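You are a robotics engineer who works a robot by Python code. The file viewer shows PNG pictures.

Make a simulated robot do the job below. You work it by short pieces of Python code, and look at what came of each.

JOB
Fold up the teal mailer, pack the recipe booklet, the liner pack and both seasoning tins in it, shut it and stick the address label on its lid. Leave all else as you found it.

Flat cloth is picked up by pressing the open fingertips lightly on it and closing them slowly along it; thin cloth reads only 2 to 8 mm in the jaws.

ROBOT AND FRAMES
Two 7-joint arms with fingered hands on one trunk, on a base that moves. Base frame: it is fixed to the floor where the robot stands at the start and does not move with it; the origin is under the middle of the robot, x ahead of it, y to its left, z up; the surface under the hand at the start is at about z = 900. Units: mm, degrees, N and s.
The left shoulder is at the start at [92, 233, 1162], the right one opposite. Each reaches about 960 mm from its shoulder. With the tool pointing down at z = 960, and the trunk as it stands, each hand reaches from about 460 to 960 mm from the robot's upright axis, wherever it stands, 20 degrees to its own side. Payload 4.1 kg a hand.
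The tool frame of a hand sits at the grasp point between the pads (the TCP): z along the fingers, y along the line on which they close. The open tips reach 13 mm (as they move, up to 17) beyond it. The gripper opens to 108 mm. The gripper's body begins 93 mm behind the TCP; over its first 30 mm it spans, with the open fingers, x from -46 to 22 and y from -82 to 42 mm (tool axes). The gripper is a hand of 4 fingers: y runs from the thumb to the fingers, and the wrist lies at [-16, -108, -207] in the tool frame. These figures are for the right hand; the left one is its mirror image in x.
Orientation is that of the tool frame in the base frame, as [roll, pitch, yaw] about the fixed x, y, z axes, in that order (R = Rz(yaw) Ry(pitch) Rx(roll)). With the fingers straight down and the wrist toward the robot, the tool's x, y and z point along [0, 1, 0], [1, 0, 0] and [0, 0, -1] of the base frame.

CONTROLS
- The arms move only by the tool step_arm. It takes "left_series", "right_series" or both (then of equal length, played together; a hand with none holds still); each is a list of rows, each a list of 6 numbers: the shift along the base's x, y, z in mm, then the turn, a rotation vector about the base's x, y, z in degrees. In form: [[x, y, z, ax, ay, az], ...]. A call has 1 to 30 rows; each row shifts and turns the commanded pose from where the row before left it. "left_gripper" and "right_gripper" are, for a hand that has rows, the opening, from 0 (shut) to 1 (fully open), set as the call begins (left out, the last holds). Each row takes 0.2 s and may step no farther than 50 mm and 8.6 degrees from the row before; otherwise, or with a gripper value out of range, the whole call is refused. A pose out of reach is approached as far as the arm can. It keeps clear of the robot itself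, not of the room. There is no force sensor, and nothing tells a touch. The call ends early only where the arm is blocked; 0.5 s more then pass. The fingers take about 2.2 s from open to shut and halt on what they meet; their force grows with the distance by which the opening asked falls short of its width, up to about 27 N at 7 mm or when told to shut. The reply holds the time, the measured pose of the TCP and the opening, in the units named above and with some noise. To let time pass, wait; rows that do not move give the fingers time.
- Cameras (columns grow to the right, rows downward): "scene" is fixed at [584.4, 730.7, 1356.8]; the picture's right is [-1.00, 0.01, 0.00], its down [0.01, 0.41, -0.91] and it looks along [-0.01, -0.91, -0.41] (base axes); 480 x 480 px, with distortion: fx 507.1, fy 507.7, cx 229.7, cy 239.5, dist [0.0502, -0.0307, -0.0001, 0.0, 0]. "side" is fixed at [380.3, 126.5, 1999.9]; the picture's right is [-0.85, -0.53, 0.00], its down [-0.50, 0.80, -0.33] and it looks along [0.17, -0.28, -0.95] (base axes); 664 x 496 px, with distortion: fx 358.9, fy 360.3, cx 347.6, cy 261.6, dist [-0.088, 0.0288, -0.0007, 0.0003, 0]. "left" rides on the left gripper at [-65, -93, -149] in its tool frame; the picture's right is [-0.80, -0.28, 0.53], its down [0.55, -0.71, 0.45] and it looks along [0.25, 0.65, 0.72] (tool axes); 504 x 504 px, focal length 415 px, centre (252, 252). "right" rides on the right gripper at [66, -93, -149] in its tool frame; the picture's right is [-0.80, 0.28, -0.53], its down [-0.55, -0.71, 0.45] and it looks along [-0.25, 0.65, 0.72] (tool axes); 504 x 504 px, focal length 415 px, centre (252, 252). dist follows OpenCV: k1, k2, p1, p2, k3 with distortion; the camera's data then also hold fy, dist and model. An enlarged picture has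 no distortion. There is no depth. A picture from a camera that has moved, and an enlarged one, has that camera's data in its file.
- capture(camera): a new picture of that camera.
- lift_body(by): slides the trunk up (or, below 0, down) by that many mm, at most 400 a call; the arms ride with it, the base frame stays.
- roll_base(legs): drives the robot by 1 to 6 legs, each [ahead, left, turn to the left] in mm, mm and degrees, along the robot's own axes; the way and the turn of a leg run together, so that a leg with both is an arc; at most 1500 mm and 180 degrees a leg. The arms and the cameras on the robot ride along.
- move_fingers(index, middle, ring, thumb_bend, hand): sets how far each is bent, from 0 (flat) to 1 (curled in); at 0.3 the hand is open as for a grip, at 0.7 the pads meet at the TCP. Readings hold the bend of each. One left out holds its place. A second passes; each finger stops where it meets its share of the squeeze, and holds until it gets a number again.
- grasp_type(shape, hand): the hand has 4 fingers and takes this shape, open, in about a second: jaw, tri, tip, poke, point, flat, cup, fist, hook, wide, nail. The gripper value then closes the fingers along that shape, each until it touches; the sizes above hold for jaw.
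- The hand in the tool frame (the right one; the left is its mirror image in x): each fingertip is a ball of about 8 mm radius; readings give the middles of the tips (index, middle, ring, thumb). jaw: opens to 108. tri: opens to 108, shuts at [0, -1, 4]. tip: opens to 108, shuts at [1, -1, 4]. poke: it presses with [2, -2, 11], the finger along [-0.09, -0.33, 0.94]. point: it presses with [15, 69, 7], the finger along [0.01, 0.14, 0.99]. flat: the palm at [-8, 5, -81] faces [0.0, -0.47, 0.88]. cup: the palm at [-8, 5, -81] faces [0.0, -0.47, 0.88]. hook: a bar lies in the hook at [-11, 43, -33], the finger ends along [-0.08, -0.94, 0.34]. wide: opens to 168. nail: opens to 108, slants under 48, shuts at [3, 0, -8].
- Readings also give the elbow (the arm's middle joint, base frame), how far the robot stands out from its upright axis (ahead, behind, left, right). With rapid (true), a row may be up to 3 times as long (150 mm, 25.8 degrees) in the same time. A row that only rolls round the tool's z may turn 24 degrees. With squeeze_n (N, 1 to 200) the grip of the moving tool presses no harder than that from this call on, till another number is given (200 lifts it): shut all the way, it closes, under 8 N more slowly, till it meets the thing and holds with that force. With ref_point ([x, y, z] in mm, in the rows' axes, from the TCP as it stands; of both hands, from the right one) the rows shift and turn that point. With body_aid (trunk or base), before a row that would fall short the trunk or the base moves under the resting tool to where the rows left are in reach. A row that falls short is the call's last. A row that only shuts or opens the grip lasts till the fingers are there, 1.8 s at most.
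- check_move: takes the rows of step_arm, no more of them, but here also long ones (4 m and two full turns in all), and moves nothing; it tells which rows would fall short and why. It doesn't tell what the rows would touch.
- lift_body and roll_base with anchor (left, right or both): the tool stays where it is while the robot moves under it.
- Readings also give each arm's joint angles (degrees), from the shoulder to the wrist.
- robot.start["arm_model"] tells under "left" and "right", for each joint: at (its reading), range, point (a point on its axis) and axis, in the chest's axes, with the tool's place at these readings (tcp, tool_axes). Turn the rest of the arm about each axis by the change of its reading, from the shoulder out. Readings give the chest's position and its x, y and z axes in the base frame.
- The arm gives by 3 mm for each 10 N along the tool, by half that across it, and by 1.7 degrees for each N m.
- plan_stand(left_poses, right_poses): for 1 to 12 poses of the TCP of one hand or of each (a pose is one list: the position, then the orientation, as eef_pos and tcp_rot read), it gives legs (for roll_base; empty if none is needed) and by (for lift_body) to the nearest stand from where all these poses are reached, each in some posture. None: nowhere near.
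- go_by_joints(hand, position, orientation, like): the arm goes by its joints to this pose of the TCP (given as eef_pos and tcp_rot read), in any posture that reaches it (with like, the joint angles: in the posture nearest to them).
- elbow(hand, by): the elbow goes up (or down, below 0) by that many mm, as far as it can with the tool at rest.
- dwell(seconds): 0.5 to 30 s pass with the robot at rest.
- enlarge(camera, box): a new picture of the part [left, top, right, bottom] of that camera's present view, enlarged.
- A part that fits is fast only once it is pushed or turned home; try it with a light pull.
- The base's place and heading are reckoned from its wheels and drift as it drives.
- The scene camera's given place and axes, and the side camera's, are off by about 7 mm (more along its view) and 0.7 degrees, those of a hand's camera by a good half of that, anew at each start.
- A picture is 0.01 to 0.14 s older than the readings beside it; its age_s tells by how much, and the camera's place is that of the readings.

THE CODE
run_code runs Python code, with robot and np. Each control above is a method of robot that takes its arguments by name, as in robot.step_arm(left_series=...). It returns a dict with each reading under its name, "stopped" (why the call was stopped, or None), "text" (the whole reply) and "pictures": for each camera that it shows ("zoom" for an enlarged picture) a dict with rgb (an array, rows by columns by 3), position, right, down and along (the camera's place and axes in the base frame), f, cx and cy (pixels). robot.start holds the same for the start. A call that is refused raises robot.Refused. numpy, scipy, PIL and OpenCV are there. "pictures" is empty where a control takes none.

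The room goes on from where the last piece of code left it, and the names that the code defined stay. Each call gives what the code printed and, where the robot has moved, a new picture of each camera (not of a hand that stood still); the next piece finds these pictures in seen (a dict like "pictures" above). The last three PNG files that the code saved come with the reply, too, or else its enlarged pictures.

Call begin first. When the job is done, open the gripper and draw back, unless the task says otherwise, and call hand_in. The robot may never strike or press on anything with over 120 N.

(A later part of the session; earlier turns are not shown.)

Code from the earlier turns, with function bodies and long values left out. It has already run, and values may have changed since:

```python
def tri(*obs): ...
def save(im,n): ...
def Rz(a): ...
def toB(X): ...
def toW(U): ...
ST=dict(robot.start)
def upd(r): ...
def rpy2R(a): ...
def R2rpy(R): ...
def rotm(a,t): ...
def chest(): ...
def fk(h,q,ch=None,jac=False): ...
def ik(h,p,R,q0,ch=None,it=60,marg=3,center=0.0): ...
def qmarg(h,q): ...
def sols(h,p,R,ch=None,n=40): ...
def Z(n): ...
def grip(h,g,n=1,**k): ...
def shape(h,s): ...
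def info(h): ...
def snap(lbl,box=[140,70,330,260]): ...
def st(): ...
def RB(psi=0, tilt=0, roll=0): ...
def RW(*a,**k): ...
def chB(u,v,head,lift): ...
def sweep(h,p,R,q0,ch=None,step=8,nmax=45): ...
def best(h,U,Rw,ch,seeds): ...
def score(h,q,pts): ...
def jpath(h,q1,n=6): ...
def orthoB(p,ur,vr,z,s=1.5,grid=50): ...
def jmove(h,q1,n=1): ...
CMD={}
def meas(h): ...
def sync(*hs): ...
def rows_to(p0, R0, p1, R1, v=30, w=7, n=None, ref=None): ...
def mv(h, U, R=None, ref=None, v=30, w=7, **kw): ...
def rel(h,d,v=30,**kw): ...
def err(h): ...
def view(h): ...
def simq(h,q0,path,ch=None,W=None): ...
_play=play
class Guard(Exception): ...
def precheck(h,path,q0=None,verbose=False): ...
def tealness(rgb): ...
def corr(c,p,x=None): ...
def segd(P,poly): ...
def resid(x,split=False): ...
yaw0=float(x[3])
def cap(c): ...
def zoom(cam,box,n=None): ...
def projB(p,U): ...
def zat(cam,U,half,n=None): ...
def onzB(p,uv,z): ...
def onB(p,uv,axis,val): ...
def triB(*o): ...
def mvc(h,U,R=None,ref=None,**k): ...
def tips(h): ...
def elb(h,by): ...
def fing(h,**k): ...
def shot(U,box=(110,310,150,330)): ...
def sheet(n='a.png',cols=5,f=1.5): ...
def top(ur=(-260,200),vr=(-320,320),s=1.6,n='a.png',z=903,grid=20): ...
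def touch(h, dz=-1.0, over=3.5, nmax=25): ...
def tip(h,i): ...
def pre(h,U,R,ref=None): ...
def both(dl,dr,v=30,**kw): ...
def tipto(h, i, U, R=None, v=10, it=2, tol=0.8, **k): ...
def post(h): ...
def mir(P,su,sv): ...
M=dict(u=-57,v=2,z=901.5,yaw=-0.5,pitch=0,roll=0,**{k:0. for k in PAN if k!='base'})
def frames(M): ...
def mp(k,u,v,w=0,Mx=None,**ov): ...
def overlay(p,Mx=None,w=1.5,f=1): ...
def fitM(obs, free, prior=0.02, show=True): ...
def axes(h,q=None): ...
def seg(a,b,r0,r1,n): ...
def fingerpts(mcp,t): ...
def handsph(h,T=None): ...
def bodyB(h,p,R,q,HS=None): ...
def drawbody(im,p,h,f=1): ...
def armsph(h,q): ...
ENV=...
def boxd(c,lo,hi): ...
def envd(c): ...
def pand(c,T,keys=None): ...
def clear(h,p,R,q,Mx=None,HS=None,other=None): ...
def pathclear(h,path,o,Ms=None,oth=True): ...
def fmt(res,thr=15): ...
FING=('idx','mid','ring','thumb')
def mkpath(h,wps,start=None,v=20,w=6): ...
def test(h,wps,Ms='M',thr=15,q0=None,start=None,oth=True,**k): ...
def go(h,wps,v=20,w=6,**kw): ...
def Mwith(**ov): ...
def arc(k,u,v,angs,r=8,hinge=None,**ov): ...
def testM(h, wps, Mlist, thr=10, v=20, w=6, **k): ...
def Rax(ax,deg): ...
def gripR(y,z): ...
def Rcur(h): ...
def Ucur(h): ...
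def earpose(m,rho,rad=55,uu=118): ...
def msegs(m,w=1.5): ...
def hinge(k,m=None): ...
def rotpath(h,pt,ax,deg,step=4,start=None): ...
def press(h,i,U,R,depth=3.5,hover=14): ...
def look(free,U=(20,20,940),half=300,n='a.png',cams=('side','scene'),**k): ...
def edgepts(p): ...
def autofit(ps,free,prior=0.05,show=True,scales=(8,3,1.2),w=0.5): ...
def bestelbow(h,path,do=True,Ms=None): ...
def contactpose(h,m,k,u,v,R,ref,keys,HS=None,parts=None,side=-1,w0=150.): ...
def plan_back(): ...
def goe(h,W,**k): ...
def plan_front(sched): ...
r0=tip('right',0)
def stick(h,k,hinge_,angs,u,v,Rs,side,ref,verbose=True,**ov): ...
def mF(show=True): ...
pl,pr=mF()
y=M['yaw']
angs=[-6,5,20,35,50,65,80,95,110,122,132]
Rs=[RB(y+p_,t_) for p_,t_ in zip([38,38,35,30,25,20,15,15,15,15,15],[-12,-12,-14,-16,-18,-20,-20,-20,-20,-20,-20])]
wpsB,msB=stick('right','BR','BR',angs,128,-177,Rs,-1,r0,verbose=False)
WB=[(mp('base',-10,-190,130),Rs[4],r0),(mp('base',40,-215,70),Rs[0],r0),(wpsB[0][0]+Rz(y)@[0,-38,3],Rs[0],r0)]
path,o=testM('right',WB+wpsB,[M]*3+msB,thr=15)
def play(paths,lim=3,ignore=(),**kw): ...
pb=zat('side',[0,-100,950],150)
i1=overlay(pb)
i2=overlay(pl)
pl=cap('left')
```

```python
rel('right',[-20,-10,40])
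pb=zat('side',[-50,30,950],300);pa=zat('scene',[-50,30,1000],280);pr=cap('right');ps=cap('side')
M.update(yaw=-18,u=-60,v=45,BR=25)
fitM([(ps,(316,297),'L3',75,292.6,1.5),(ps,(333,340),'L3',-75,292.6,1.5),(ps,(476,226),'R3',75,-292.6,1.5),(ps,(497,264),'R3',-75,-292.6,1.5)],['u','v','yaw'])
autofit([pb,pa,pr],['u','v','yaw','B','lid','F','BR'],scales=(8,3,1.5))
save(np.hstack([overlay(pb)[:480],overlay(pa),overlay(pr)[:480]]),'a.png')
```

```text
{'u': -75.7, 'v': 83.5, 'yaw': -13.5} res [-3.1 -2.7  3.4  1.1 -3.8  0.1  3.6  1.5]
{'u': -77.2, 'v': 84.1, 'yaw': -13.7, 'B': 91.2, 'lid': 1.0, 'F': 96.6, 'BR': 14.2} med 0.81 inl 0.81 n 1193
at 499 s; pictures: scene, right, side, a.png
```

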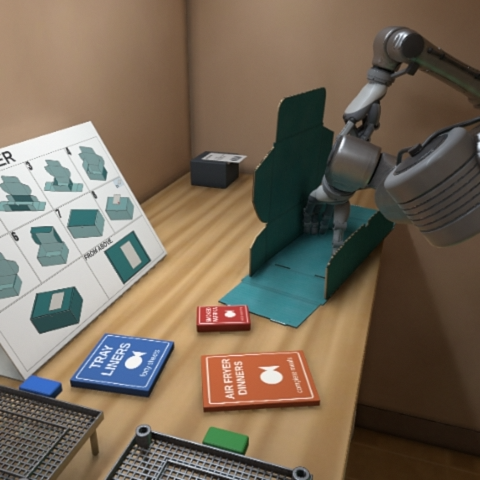

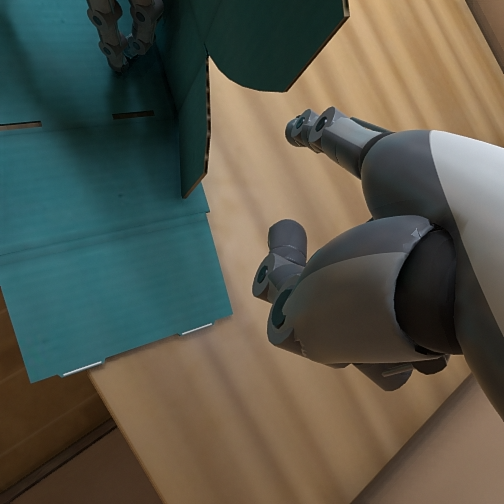

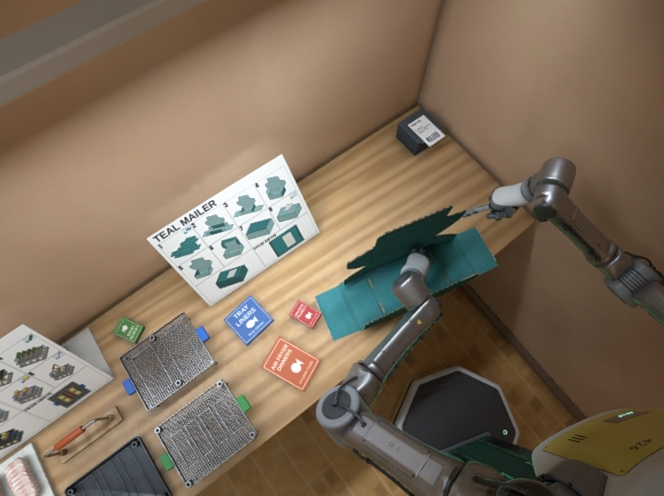

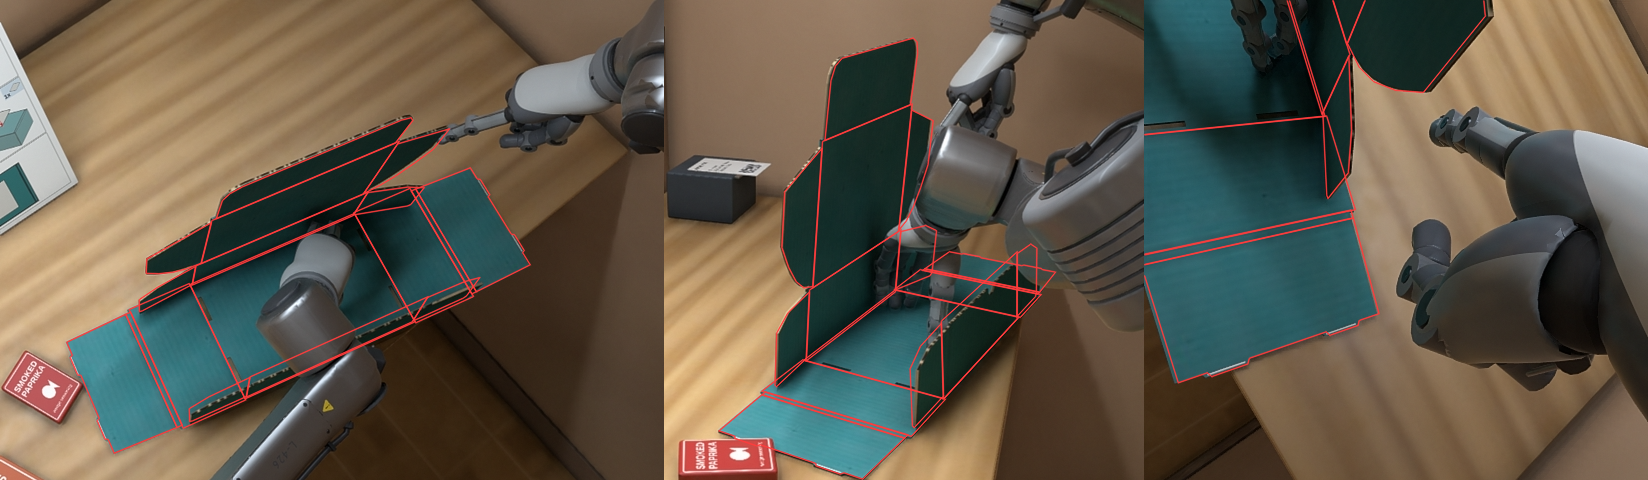

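```python
M['F']=90;y=M['yaw']
ENV['paprika']=([5,365,900],[105,450,921])
rel('left',[0,0,16],v=8);Rl=RB(-68+y,0);H=mp('base',0,35,1.5+11)
test('left',[(H+[0,0,12],Rl,None),(H,Rl,None)],thr=20)
mvc('left',H+[0,0,10],Rl); rel('left',[0,0,-17],v=5); print(tips('left')[:,2],err('left')[0])
Rr=RB(y+15,5)
wps,ms=stick('right','B','B',[95,88,80,73,67],150,-85,Rr,1,r0)
W=[(mp('base',-30,-170,140),Rr,r0),(wps[0][0]+Rz(y)@[-25,-5,40],Rr,r0)]
testM('right',W+wps,[M]*2+ms,thr=20);
```

```text
left marg 42 err 0.2 vmin 151 elbclr 202 q [ 43.5  50.7 -74.9  99.7  60.4 -32.   -2.3] elb [-210.1  509.6 1256.2]
   n 5 idx-base:-0@4 mid-base:-0@4 thumb-base:1@4 ring-base:2@4 idx-table:3@4 mid-table:3@4 thumb-table:4@4 ring-table:5@4 ring-B:7@0 ring-lid:15@0 palm-lid:17@0 thumb-L1:18@4
[910.1 910.4 912.8 909.6] [-0.6 -1.4  5.5]
95 [-42.7 -11.7 969.1] -18
88 [-32.3 -14.3 971.5] -16
80 [-20.2 -17.2 972.3] -13
73 [ -9.7 -19.8 971.2] -11
67 [ -0.9 -21.9 969.1] -9
right marg 17 err 0.2 vmin -276 elbclr 219 q [ 20.9   3.4 -38.5  91.3  -2.3 -66.   27.4] elb [-535.7 -137.8 1074.1]
   n 22 idx-lid:-1@21 idx-B:0@18 idx-DR:6@0
at 504 s; pictures: scene, left, side
```

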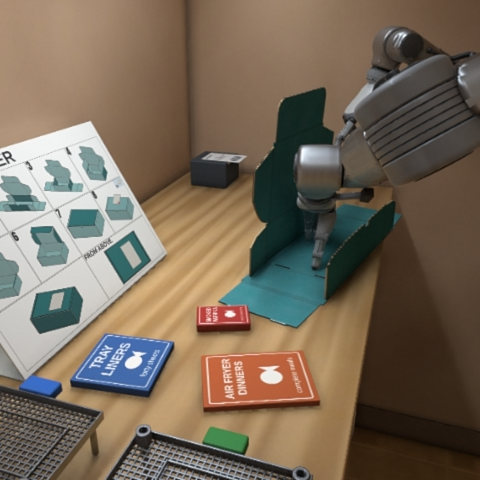

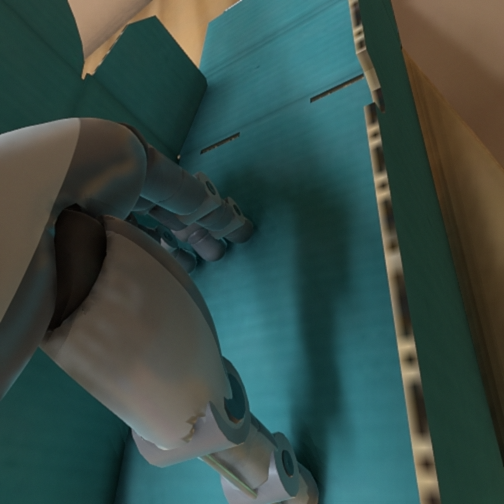

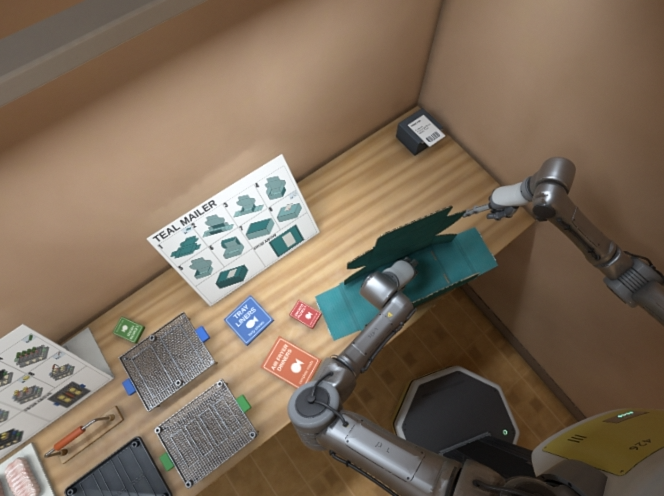

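```python
rel('right',[-30,-25,0]); go('right',W); sync('right'); go('right',W[1:]+wps,v=8); print(err('right'))
M.update(B=69,lid=-2);pb=zat('side',[-50,60,1000],280);autofit([pb],['u','v','yaw','B','lid'],scales=(8,3,1.5))
go('right',[wps[2],wps[0],W[1]],v=8);M.update(B=78)
pb,pa=look(['u','v','yaw','B','lid'],U=(-50,60,1000),half=280,scales=(15,8,3,1.5))
```

```text
(array([ 0.8, -0.3, -1.9]), array([ 0.2, -0.3,  0.3]))
{'u': -75.6, 'v': 83.5, 'yaw': -13.4, 'B': 72.1, 'lid': 0.2} med 0.54 inl 0.96 n 469
{'u': -76.8, 'v': 84.1, 'yaw': -13.7, 'B': 86.3, 'lid': -15.1} med 1.28 inl 0.58 n 994
at 517 s; pictures: scene, right, side, a.png
```

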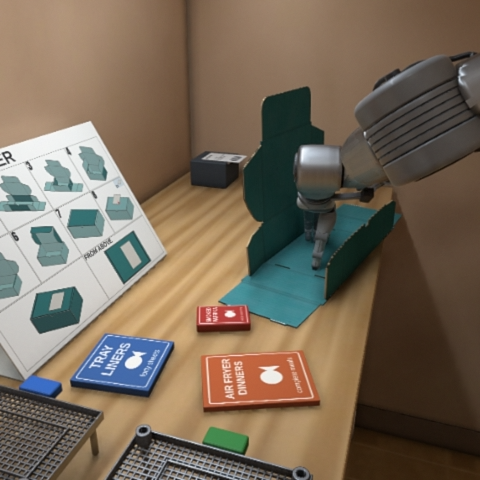

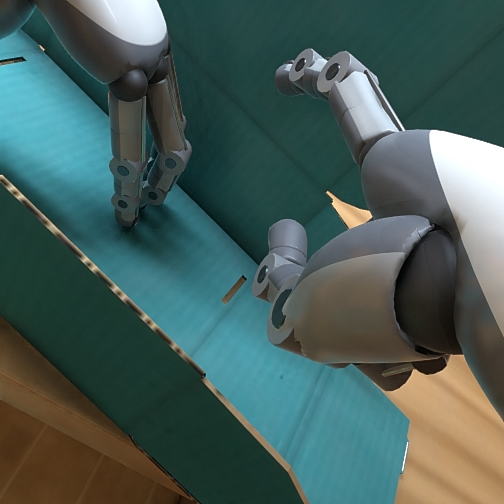

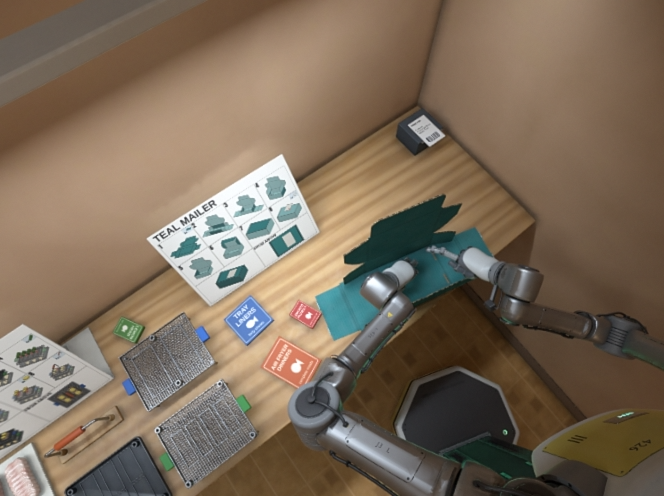

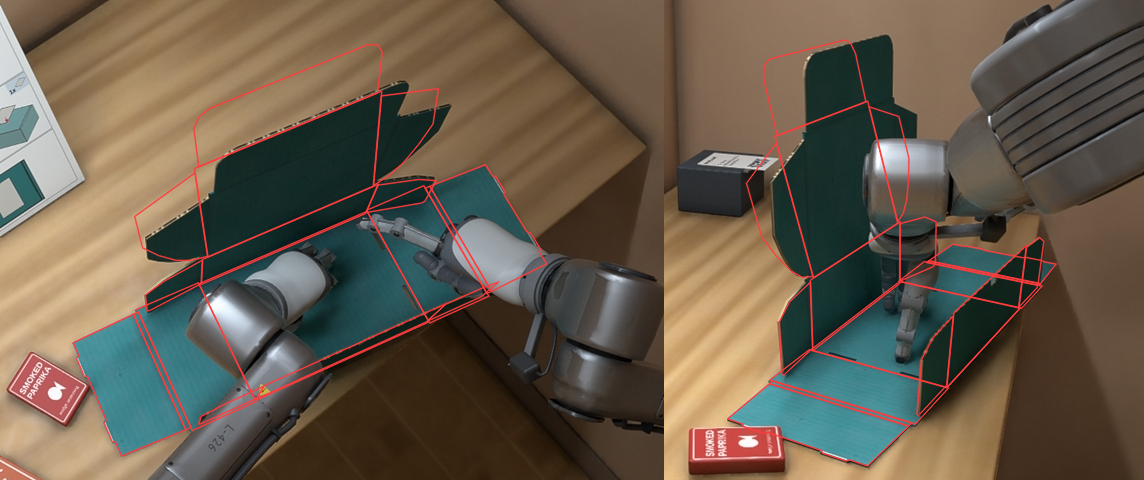

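```python
def coarse(ps,grid,w=0.5):
    import itertools
    E=[edgepts(p)[::6] for p in ps];b=None
    for vals in itertools.product(*grid.values()):
        m=dict(M);m.update(zip(grid,vals));A,B=msegs(m,w);c=0
        for p,e in zip(ps,E):
            a=projB(p,A);d=projB(p,B)-a;t=np.clip(((e[:,None]-a)*d).sum(2)/((d*d).sum(1)+1e-9),0,1);c+=np.minimum(np.linalg.norm(e[:,None]-a-t[...,None]*d,axis=2).min(1),8).sum()
        if b is None or c<b[0]: b=(c,vals)
    M.update(zip(grid,map(float,b[1])))
def look(free,U=None,half=280,n='a.png',cams=('side','scene'),grid=None,scales=(5,3,1.5),extra=()):
    U=(M['u']+20,M['v'],990) if U is None else U
    ps=[zat(c,U,half) for c in cams]+[cap(c) for c in extra]
    if grid: coarse(ps,{k:M[k]+np.array(v,float) for k,v in grid.items()})
    autofit(ps,free,scales=scales)
    save(np.hstack([overlay(p)[:480] for p in ps]),n);return ps
M.update(B=84,lid=0);coarse([pb,pa],{'B':np.arange(76,92,2),'lid':np.arange(-8,9,2)});autofit([pb,pa],['B','lid'],scales=(4,2))
wps,ms=stick('right','B','B',[88,80,72,65,59],150,-85,Rr,1,r0,verbose=False)
go('right',wps,v=8);go('right',[wps[2],wps[0],W[1]],v=8);M.update(B=78)
pb,pa=look(['u','v','yaw','B','lid'],grid={'B':range(-8,9,2),'lid':range(-8,9,2)})
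```

```text
{'B': 85.1, 'lid': 0.4} med 0.73 inl 0.81 n 994
{'u': -76.7, 'v': 84.5, 'yaw': -13.7, 'B': 63.5, 'lid': 10.1} med 2.21 inl 0.49 n 923
at 530 s; pictures: scene, right, side, a.png
```

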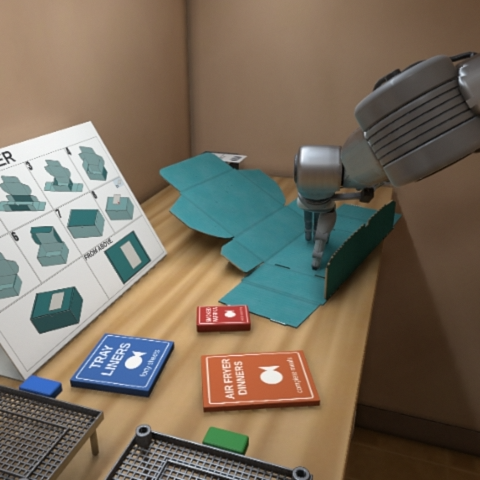

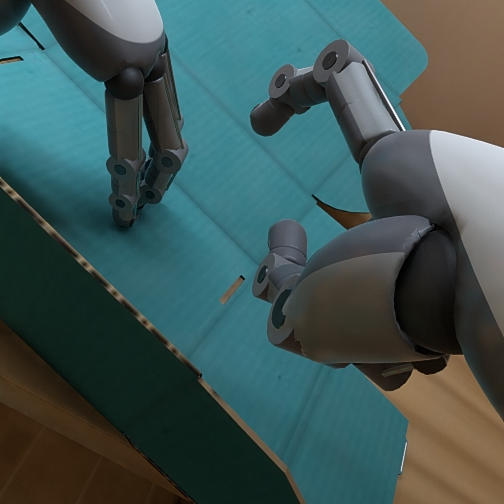

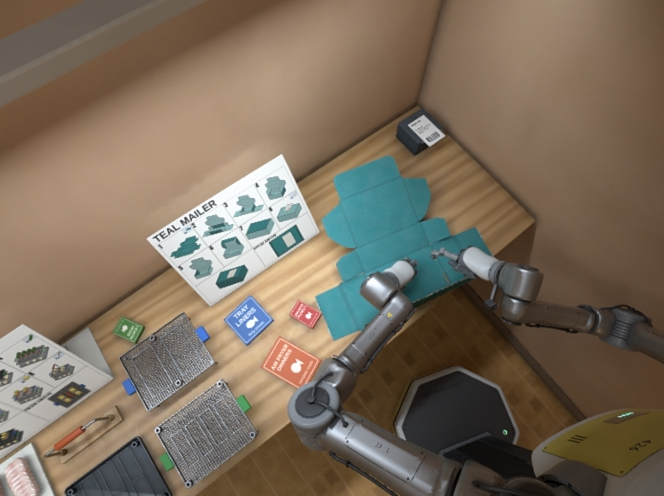

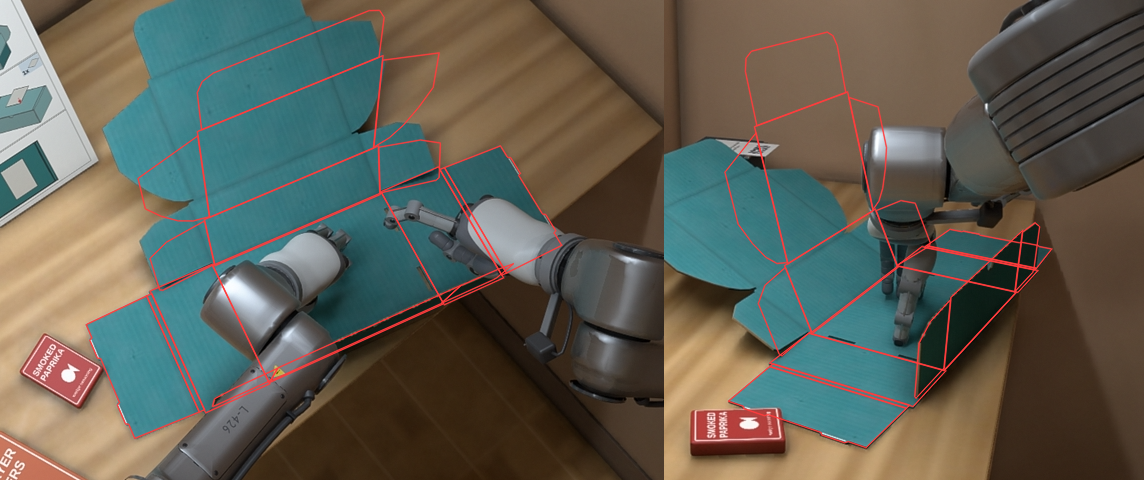

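```python
info('right'); print(r0, tips('right')[0], err('right'))
M.update(B=30,lid=0)
pb,pa=look(['u','v','yaw','B','lid','BL','BR'],U=(20,60,950),half=300,grid={'B':range(-15,16,3),'lid':range(-9,10,3)})
upd(robot.dwell(seconds=3)); info('right')
pb,pa=look(['B','lid'],U=(20,60,950),half=300)
print([w[0] for w in wps])
```

```text
right [256.4, -321.2, 986.7] [174.7, -0.2, 71.2] w 42.4 fingers [0.1, 0.97, 1.0, 1.0] [[45.2, 79.6, -38.8], [-10.6, -8.9, -56.3], [-27.0, -10.3, -68.2], [10.9, 34.5, -28.1]]
[ 11.1  91.5 -13.6] [ -83.2   21.9 1032.8] (array([ 0.3, -1.3, -0.9]), array([ 0.2, -0.3,  0.2]))
{'u': -76.4, 'v': 84.7, 'yaw': -13.7, 'B': 25.6, 'lid': 0.8, 'BL': 7.9, 'BR': 13.3} med 0.49 inl 0.94 n 1060
right [256.8, -321.0, 986.7] [174.8, -0.2, 71.2] w 42.4 fingers [0.1, 0.97, 1.0, 1.0] [[45.2, 79.6, -38.8], [-10.6, -8.9, -56.3], [-27.0, -10.3, -68.2], [10.9, 34.5, -28.1]]
{'B': 25.6, 'lid': 0.8} med 0.48 inl 0.94 n 1062
[array([ 56.7, -35.9, 968.3]), array([ 65.9, -38.2, 956.7]), array([ 67.7, -38.6, 945.7]), array([ 64.4, -37.8, 938.3]), array([ 75.4, -40.5, 924.4])]
at 538 s; pictures: scene, side, a.png
```

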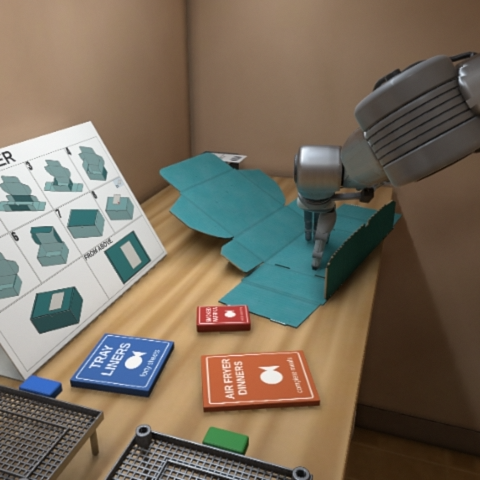

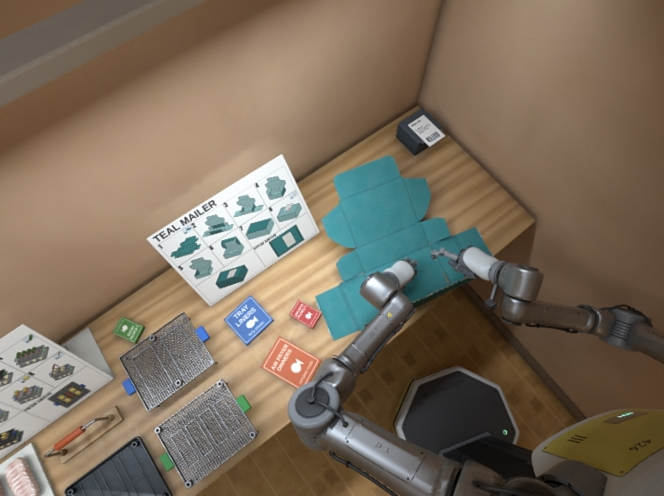

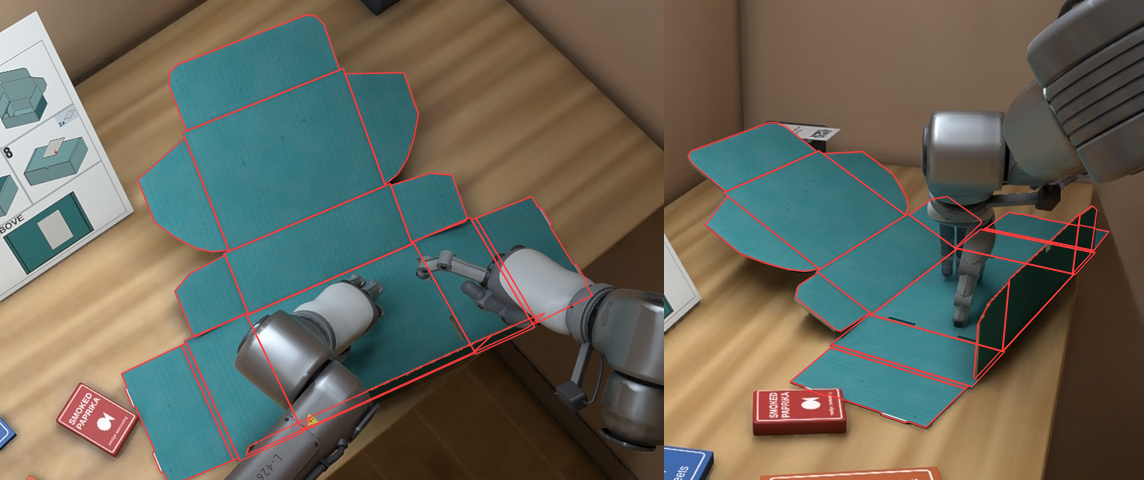

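```python
_cp=contactpose
def contactpose(*a,**k):
    P,who,w=_cp(*a,**k)
    if w>5: raise Guard('no contact found %s %.0f'%(who,w))
    return P,who,w
rel('right',[-20,-60,60]); shape('right','flat'); upd(robot.dwell(seconds=2)); sync('right'); info('right'); r1=tip('right',1)
HS=handsph('right');HS['wr']=(np.array([[-16,-108,-207.]]),np.array([50.]))
names=sum([[a]*len(r) for a,(c,r) in HS.items()],[]);hc=np.vstack([c for c,r in HS.values()]);hr=np.concatenate([r for c,r in HS.values()])
for Fa in(90,78):
    T=frames(Mwith(B=127,lid=5,F=Fa,BR=0,BL=0));res=[]
    for ps_ in range(0,100,10):
        for ta in range(-30,11,6):
            R=RB(ps_+M['yaw'],ta)
            for u in range(-50,31,10):
                for v in range(-80,61,20):
                    c=(hc-r1)@R.T+mp('base',u,v,7);D=pand(c,T,['F','FR','B','lid','tuck','DR','BR']);d=min((x-hr).min() for x in D.values());res.append((round(d,1),ps_,ta,u,v))
    for v0 in(-80,-40,0,40): print(Fa,sorted([r for r in res if r[4]==v0],reverse=True)[:3])
```

```text
right [214.6, -373.4, 1048.8] [174.8, -0.2, 71.2] w 103.6 flat [0.01, 0.0, 0.0, 0.7] [[12.8, 102.9, -27.1], [-12.1, 114.0, -21.4], [-34.6, 105.3, -25.6], [14.9, 54.3, -31.1]]
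90 [(np.float64(13.2), 90, 6, -30, -80), (np.float64(12.6), 80, 6, -10, -80), (np.float64(10.5), 70, 6, 10, -80)]
90 [(np.float64(5.8), 60, 6, 30, -40), (np.float64(4.8), 70, 6, 10, -40), (np.float64(3.9), 90, 6, -40, -40)]
90 [(np.float64(-6.1), 60, 6, 20, 0), (np.float64(-6.8), 10, -12, -10, 0), (np.float64(-7.5), 0, 6, -50, 0)]
90 [(np.float64(-6.8), 10, -12, -10, 40), (np.float64(-7.5), 0, 6, -50, 40), (np.float64(-8.0), 10, 6, -50, 40)]
78 [(np.float64(14.3), 70, 6, 0, -80), (np.float64(13.2), 90, 6, -30, -80), (np.float64(12.7), 80, 6, -20, -80)]
78 [(np.float64(12.3), 70, 6, 0, -40), (np.float64(11.1), 60, 6, 20, -40), (np.float64(8.6), 80, 6, -20, -40)]
78 [(np.float64(0.7), 60, 6, 10, 0), (np.float64(0.0), 50, 0, 20, 0), (np.float64(-1.7), 60, 0, 0, 0)]
78 [(np.float64(-1.9), 0, -24, -50, 40), (np.float64(-2.7), 60, 6, 10, 40), (np.float64(-3.8), 10, -18, -40, 40)]
at 545 s; pictures: scene, right, side
```

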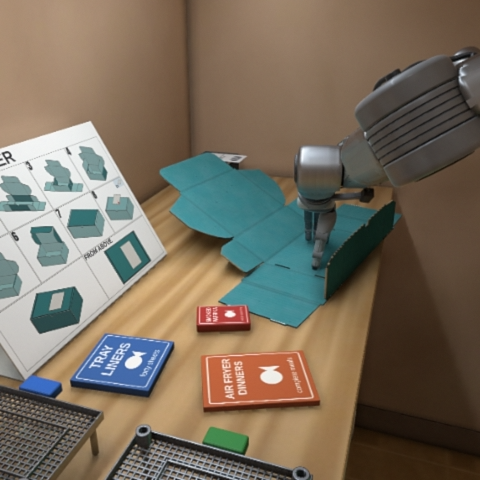

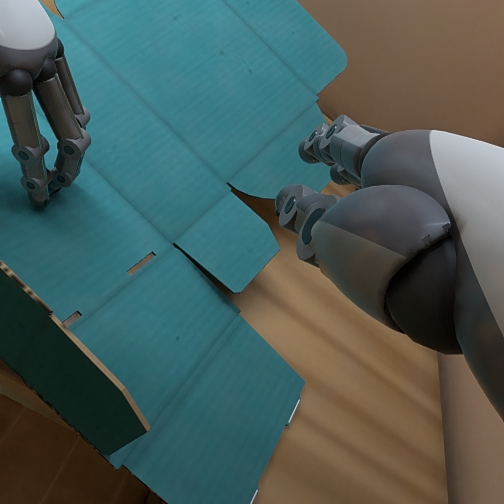

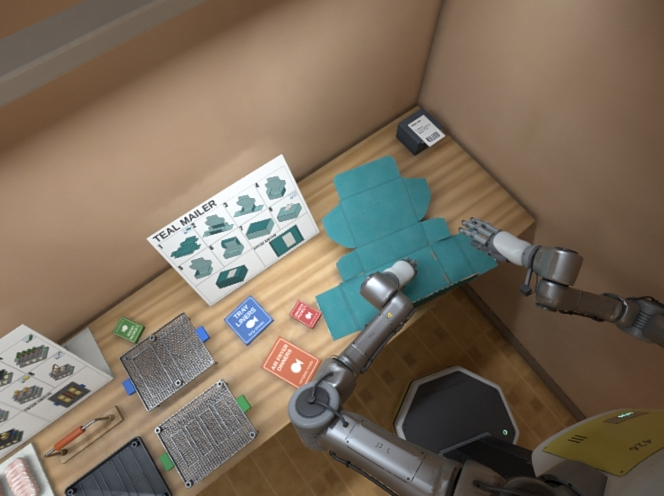

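```python
y=M['yaw'];Rr=RB(y+10,-8)
ms=[Mwith(F=a) for a in [96,86,76,66]];wps=[]
for m in ms:
    P,who,w=contactpose('right',m,'F',-148,-85,Rr,r1,['F','FR'],side=1,w0=45.,parts=['idx','mid','ring']);print(P,who,round(w));wps.append((P,Rr,r1))
W=[(wps[0][0]+Rz(y)@[10,-20,60],Rr,r1),(wps[0][0]+Rz(y)@[3,0,0],Rr,r1)]
testM('right',W+wps,[M]*2+ms,thr=20);
```

```text
[-134.8   11.5  965.1] idx-F -34
[-153.3   16.   970.7] idx-F -27
[-168.8   19.8  972.6] idx-F -23
[-184.3   23.5  971. ] idx-F -19
right marg 13 err 0.0 vmin -265 elbclr 285 q [ 14.1  13.5 -64.2 120.9  -5.2 -96.7  53.7] elb [-605.2 -184.  1059.8]
   n 15 idx-F:0@14 mid-F:1@12 ring-F:1@12 ring-FR:4@12 thumb-F:8@10 mid-FR:20@11
at 545 s; pictures: none, as the robot has not moved
```

```python
go('right',W[:1]); sync('right'); go('right',W+wps,v=8); print(err('right'),ST['right_fingertips'])
go('right',[wps[1],W[1],W[0]],v=10); M['F']=80
pl=cap('left');pr=cap('right');save(np.hstack([overlay(pr),overlay(pl)]),'a.png')
```

```text
(array([1.4, 1.5, 1.4]), array([-0.1,  0.1,  0.1])) [[11.9, 105.3, -28.1], [-12.1, 114.0, -21.4], [-34.6, 105.3, -25.6], [14.9, 54.3, -31.1]]
at 557 s; pictures: scene, right, side, a.png
```

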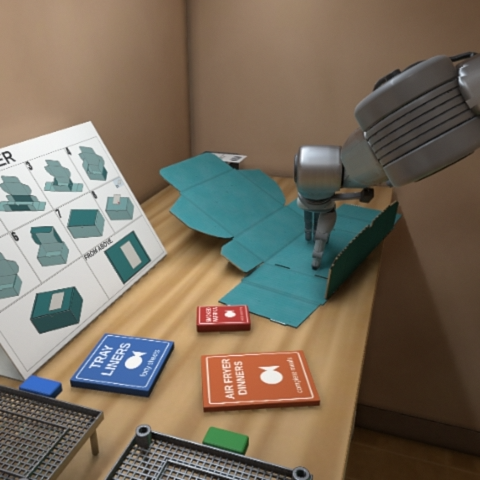

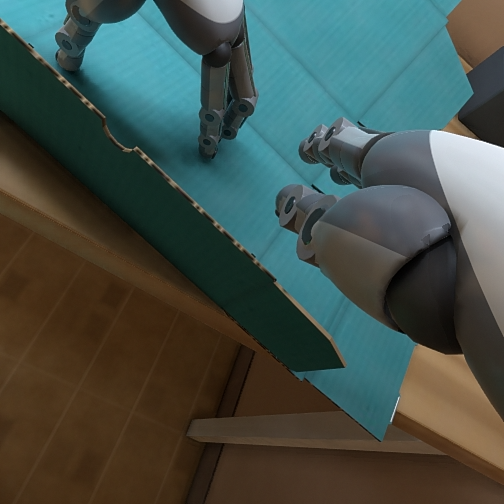

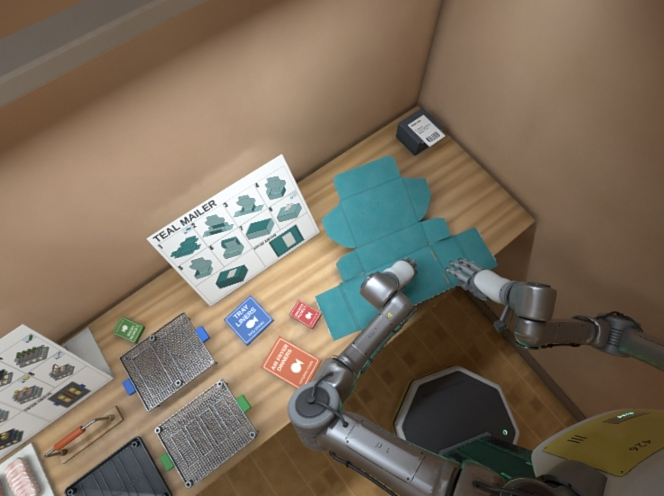

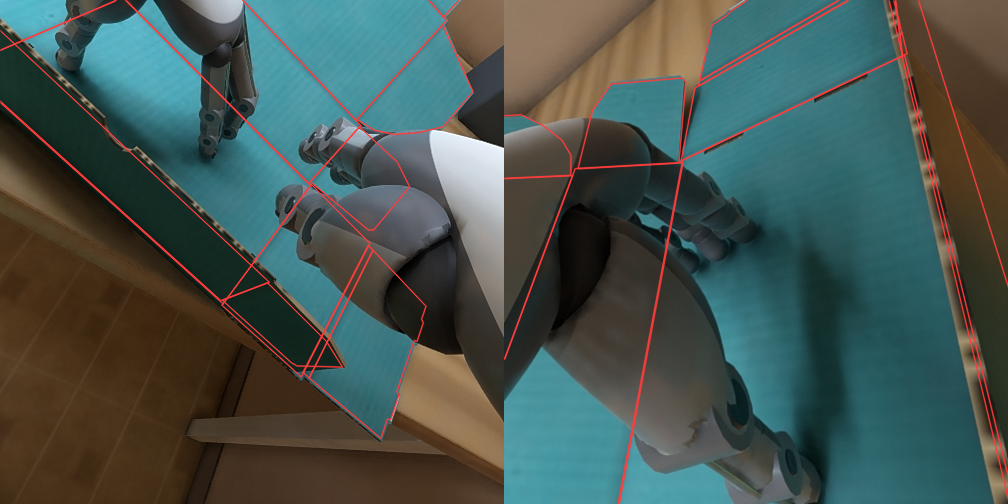

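```python
fitM([(pr,(104,117),'F',-164.5,10,0),(pr,(135,149),'F',-164.5,-10,0)],['F'])
rel('left',[0,0,130],v=15); rel('right',[0,-30,30]); shape('left','flat'); shape('right','flat'); upd(robot.dwell(seconds=1.5)); sync(); t1=tip('left',1); r1=tip('right',1)
hd=ST['robot x, y, heading'][2]-yaw0;d=Rz(-hd)@[75,10,0]
upd(robot.roll_base(legs=[[float(d[0]),float(d[1]),0]],anchor='both')); upd(robot.lift_body(by=-30,anchor='both')); sync(); st()
Rr=RB(y+66,6);Hh=mp('base',12,-45,8.5)
WR=[(Hh+Rz(y)@[-20,-60,110],RB(y+50,6),r1),(Hh+[0,0,60],Rr,r1),(Hh+[0,0,14],Rr,r1),(Hh,Rr,r1)]
bestelbow('right',mkpath('right',WR));test('right',WR,thr=20,oth=False);
```

```text
{'F': 83.9} res [-0.3  0.2 -1.7 -2.6]
left B [ -69.6  116.7 1038.1] [179.8, -0.1, -12.5] q [46.7, 61.1, -68.3, 127.9, 53.1, -47.0, 17.9] elbB [-139.6  564.3 1291.8]
right B [-244.4  -21.1 1049.7] [-172.1, 0.1, 66.0] q [18.5, 17.8, -53.2, 141.0, 5.1, -115.3, 48.8] elbB [-506.3 -212.4 1046.4]
t 569.3 stopped None robot [-93.5, 16.0, -39.7] chest [-91.2, 12.0, 1393.4] out [611.0, 289.0, 596.0, 407.0]
right elbow by 0 marg 0 env -3
right marg 3 err 0.0 vmin -338 elbclr 246 q [ 23.2  35.7 -55.8 108.9  47.5 -47.8 -12.9] elb [-518.6 -317.1 1105.5]
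   n 17 mid-base:-1@16 thumb-base:2@16 mid-table:2@16 ring-base:3@16 idx-base:3@16 thumb-R1:4@16 elbow-wallR:4@9 thumb-table:5@16 ring-table:6@16 idx-table:6@16 thumb-FR:9@16 palm-FR:15@16
at 569 s; pictures: scene, right, left, side
```

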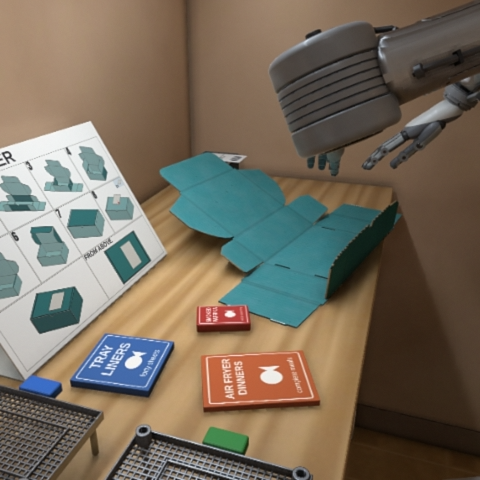

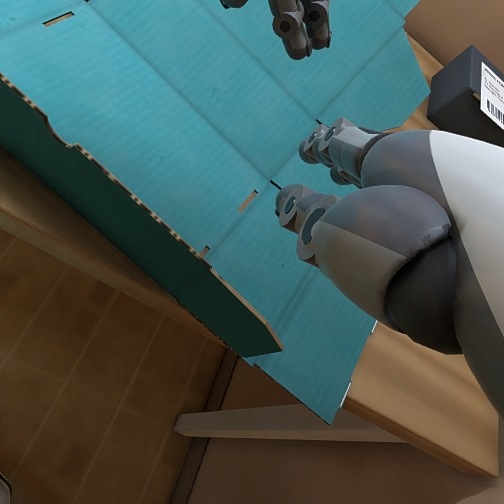

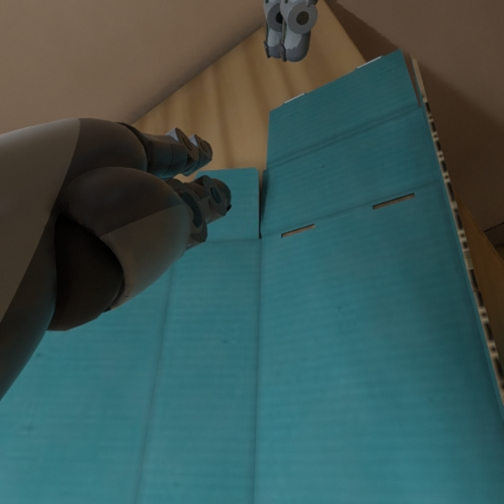

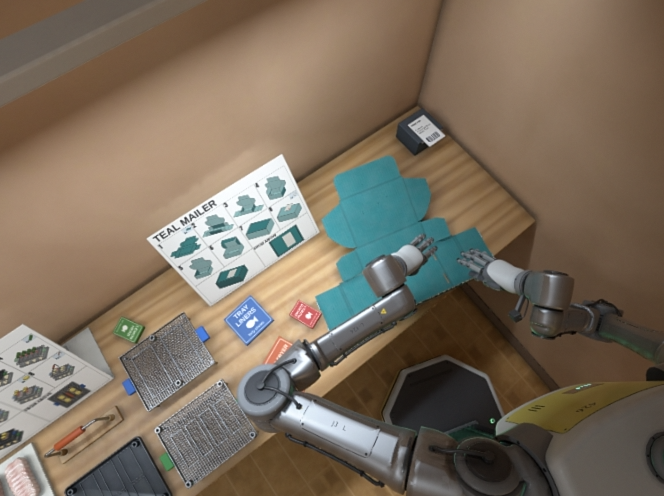

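```python
def gos(h,W,v=20,w=6,vlim=-262,**kw):
    path=mkpath(h,W,v=v,w=w)
    for it in range(8):
        o=simq(h,ST[h+'_joint angles'],path);bad=[i for i,(q,e,b) in enumerate(o) if b[3,1]<vlim]
        if not bad: return play({h:path},**kw)
        if bad[0]>0:
            if not play({h:path[:bad[0]]},**kw): return False
            path=path[bad[0]:]
        c=CMD[h];v0=toB(ST[h+'_elbow'])[1];elb(h,-35);print('elbow',v0,toB(ST[h+'_elbow']))
        if toB(ST[h+'_elbow'])[1]-v0<3 and bad[0]==0: raise Guard('elbow cannot come in')
    raise Guard('too many')
go('left',[(tips('left')[1]+[30,200,40],RB(-75,20),t1)])
go('right',[(tips('right')[1]+[40,0,0],RB(0,15),r1)]); st()
gos('right',WR[:2]); st()
print(press('right',1,Hh,Rr,10)); print(tips('right')); st()
```

```text
left B [ -50.1  298.3 1041. ] [160.0, 0.1, -5.2] q [46.4, 92.5, -90.1, 128.5, 67.3, 6.3, -3.9] elbB [-234.   683.9 1423.1]
right B [-191.9  -28.5 1005.6] [165.7, 0.1, 69.6] q [10.0, 26.7, -59.0, 131.6, -16.2, -77.5, 49.5] elbB [-584.8 -249.2 1047.6]
t 574.1 stopped None robot [-93.5, 16.0, -39.7] chest [-92.4, 13.1, 1394.2] out [571.0, 289.0, 690.0, 460.0]
elbow -249.1643217584244 [-623.6 -164.9 1017.6]
elbow -241.66356684448377 [-639.4 -133.4 1012.9]
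left B [ -48.9  298.7 1040.4] [159.9, 0.2, -5.2] q [46.2, 92.5, -89.9, 128.5, 67.5, 6.3, -4.1] elbB [-233.9  680.  1424.4]
right B [-155.   -43.6  935.3] [174.1, 0.1, 121.7] q [13.5, 22.9, -34.6, 116.8, 45.1, -71.9, -23.1] elbB [-546.9 -243.  1050.2]
t 579.6 stopped None robot [-93.5, 16.0, -39.7] chest [-90.1, 12.9, 1393.9] out [571.0, 289.0, 691.0, 443.0]
(array([-74.9,  39.4, 907.5]), array([-1.8, -1.5,  1.2]))
[[-102.6   44.6  909.8]
 [ -74.9   39.4  907.5]
 [ -63.9   16.5  908.6]
 [-133.6    8.7  911.7]]
left B [ -50.8  298.7 1039.3] [159.9, 0.2, -5.2] q [46.5, 92.5, -90.2, 128.4, 67.2, 6.4, -3.8] elbB [-232.9  682.  1424.8]
right B [-153.4  -42.   869.8] [172.8, 0.3, 121.6] q [11.2, 21.3, -36.1, 107.9, 45.3, -63.3, -30.5] elbB [-560.2 -229.  1038.5]
t 583.3 stopped None robot [-93.5, 16.0, -39.7] chest [-92.8, 14.3, 1393.9] out [571.0, 289.0, 690.0, 434.0]
at 583 s; pictures: scene, right, left, side
```

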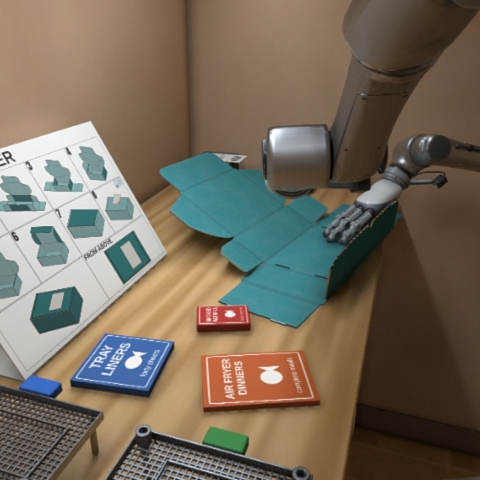

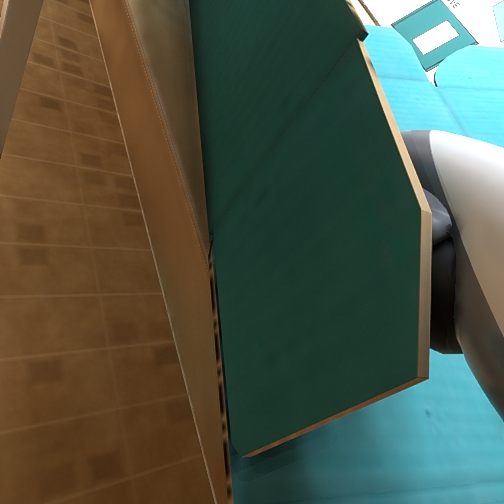

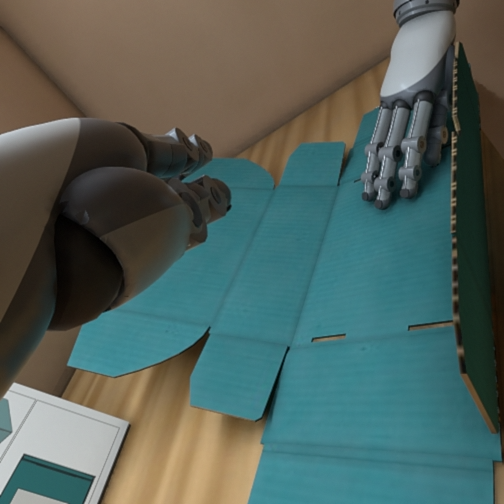

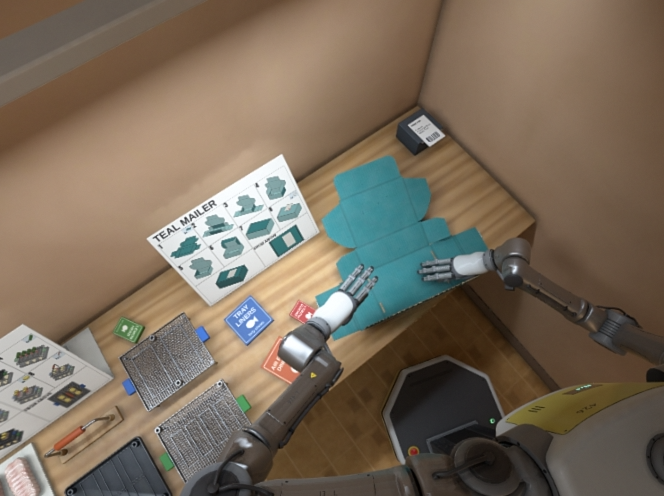

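```python
pb,pa=look(['u','v','yaw','B','lid'],U=(20,60,950),half=300);y=M['yaw']
def plan_back(sched):
    wps=[];ms=[]
    for b,u,v,ps_,ta,li in sched:
        m=Mwith(B=b,lid=li,DL=4 if 30<b<80 else 0,BL=8 if b<110 else 2,BR=10 if b<110 else 2);R=RB(ps_+M['yaw'],ta);P,who,w=contactpose('left',m,'B',u,v,R,t1,['lid','B','DL','BL']);print(b,P,who,round(w))
        wps.append((P,R,t1));ms.append(m)
    return wps,ms
sched=[(25.6,245,135,-78,18,0),(38,238,105,-80,22,0),(50,225,80,-84,26,0),(62,215,65,-88,26,3),(74,200,45,-93,22,4),(86,175,20,-98,16,3),(97,148,5,-100,6,0),(108,143,0,-100,0,0),(118,143,0,-100,-2,2),(127,143,0,-100,-4,3)]
wps,ms=plan_back(sched)
W=[(wps[0][0]+Rz(y)@[-30,120,80],wps[0][1],t1),(wps[0][0]+Rz(y)@[-20,90,5],wps[0][1],t1),(wps[0][0]+[0,0,-6],wps[0][1],t1)]
bestelbow('left',mkpath('left',W+wps))
testM('left',W+wps,[M]*3+ms,thr=15);
```

```text
{'u': -76.1, 'v': 84.6, 'yaw': -13.7, 'B': 26.4, 'lid': -0.1} med 0.55 inl 0.88 n 984
25.6 [195.1 157.5 936.3] idx-DL -40
38 [174.9 131.6 962.4] idx-DL -46
50 [149.1 112.1 979.6] palm-DL -51
62 [ 114.3  105.2 1000.9] palm-DL -41
74 [  74.    94.4 1007.7] palm-DL -31
86 [ 43.7  76.  993.6] idx-lid -31
97 [ 25.3  65.1 972.3] idx-B -31
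108 [ 10.8  63.5 970.1] idx-B -30
118 [ -2.6  66.7 969.7] idx-B -28
127 [-14.8  69.7 966.6] idx-B -25
left elbow by -5 marg -42 env 40
left marg 1 err 21.3 vmin 232 elbclr 203 q [  89.2   47.6 -143.6   87.    16.6   28.8   46.7] elb [ -61.5  415.  1438.2]
   n 44 idx-B:-0@42 palm-DL:0@32 idx-lid:0@37 idx-DL:0@24 mid-DL:5@24 thumb-lid:5@35 thumb-DL:5@35 thumb-B:5@37 thumb-table:7@23 thumb-BL:11@37 palm-lid:13@37
at 583 s; pictures: a.png
```

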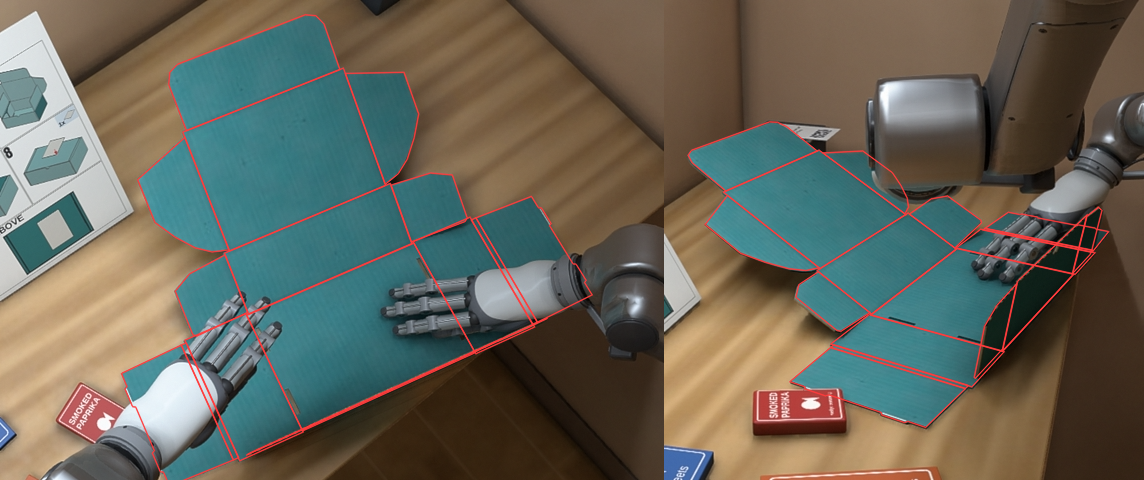

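```python
sched=[(25.6,236,132,-60,16,0),(38,230,110,-63,20,0),(50,220,90,-70,24,0),(62,210,70,-78,25,3),(74,198,50,-87,22,4),(86,175,25,-95,16,3),(97,148,5,-100,6,0),(108,143,0,-100,0,0),(118,143,0,-100,-2,2),(127,143,0,-100,-4,3)]
wps,ms=plan_back(sched)
W=[(wps[0][0]+Rz(y)@[-60,125,85],wps[0][1],t1),(wps[0][0]+Rz(y)@[-35,90,8],wps[0][1],t1),(wps[0][0]+[0,0,-4],wps[0][1],t1)]
elb('left',-90)
testM('left',W+wps,[M]*3+ms,thr=15);
```

```text
25.6 [190.3 155.6 924.3] idx-DL -49
38 [178.5 135.9 946.3] idx-DL -60
50 [159.9 119.8 965.8] palm-DL -66
62 [128.2 106.9 988.3] palm-DL -59
74 [  85.1   96.8 1002.7] palm-DL -42
86 [ 45.7  80.7 993.5] idx-lid -32
97 [ 25.3  65.1 972.3] idx-B -31
108 [ 10.8  63.5 970.1] idx-B -30
118 [ -2.6  66.7 969.7] idx-B -28
127 [-14.8  69.7 966.6] idx-B -25
left marg 36 err 0.0 vmin 232 elbclr 188 q [ 58.8  55.2 -86.9  74.1 -54.7  48.7  93.5] elb [ -98.9  507.2 1308.9]
   n 41 idx-B:-0@39 palm-DL:0@28 idx-lid:0@34 idx-DL:0@23 thumb-table:0@20 mid-DL:2@21 thumb-lid:3@34 thumb-B:3@34 thumb-DL:6@34 thumb-BL:6@34 idx-table:11@20 palm-lid:12@34 ring-DL:12@21 mid-table:13@20 thumb-paprika:15@15
at 585 s; pictures: scene, side
```

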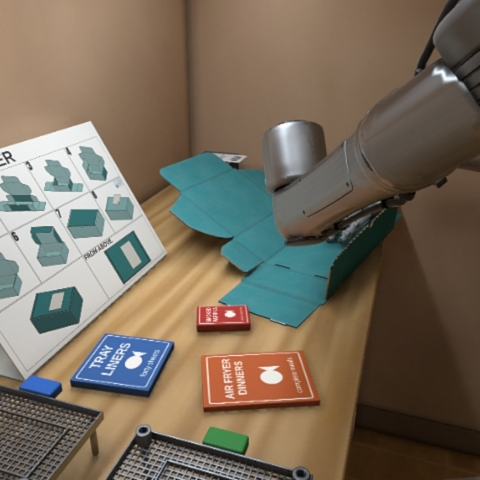

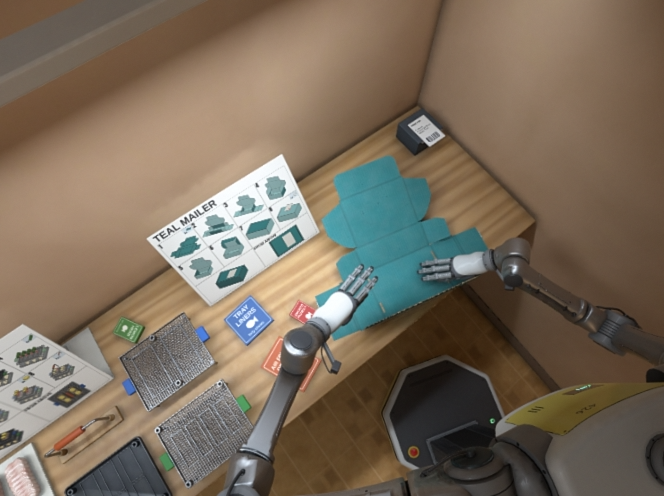

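```python
sched[0]=(25.6,236,135,-60,12,0);wps,ms=plan_back(sched)
W=[(wps[0][0]+Rz(y)@[-60,125,85],wps[0][1],t1),(wps[0][0]+Rz(y)@[-35,85,5],wps[0][1],t1),(wps[0][0]+[0,0,-3],wps[0][1],t1)]
go('left',W[:1]); sync('left'); go('left',W[1:],v=12); go('left',wps[:6],v=8); print(err('left'),ST['left_fingertips'])
M.update(B=85,lid=3)
pb,pa=look(['u','v','yaw','B','lid'],grid={'B':range(-6,7,3),'lid':range(-6,7,3)})
```

```text
25.6 [192.3 158.2 921.5] idx-DL -52
38 [178.5 135.9 946.3] idx-DL -60
50 [159.9 119.8 965.8] palm-DL -66
62 [128.2 106.9 988.3] palm-DL -59
74 [  85.1   96.8 1002.7] palm-DL -42
86 [ 45.7  80.7 993.5] idx-lid -32
97 [ 25.3  65.1 972.3] idx-B -31
108 [ 10.8  63.5 970.1] idx-B -30
118 [ -2.6  66.7 969.7] idx-B -28
127 [-14.8  69.7 966.6] idx-B -25
(array([-2.9, -1.3,  0.4]), array([0. , 0. , 0.3])) [[-12.6, 103.3, -26.7], [11.7, 114.6, -20.8], [35.5, 105.1, -26.0], [-14.0, 53.1, -29.9]]
{'u': -76.0, 'v': 84.1, 'yaw': -13.8, 'B': 86.9, 'lid': 4.8} med 0.59 inl 0.82 n 796
at 599 s; pictures: scene, left, side, a.png
```

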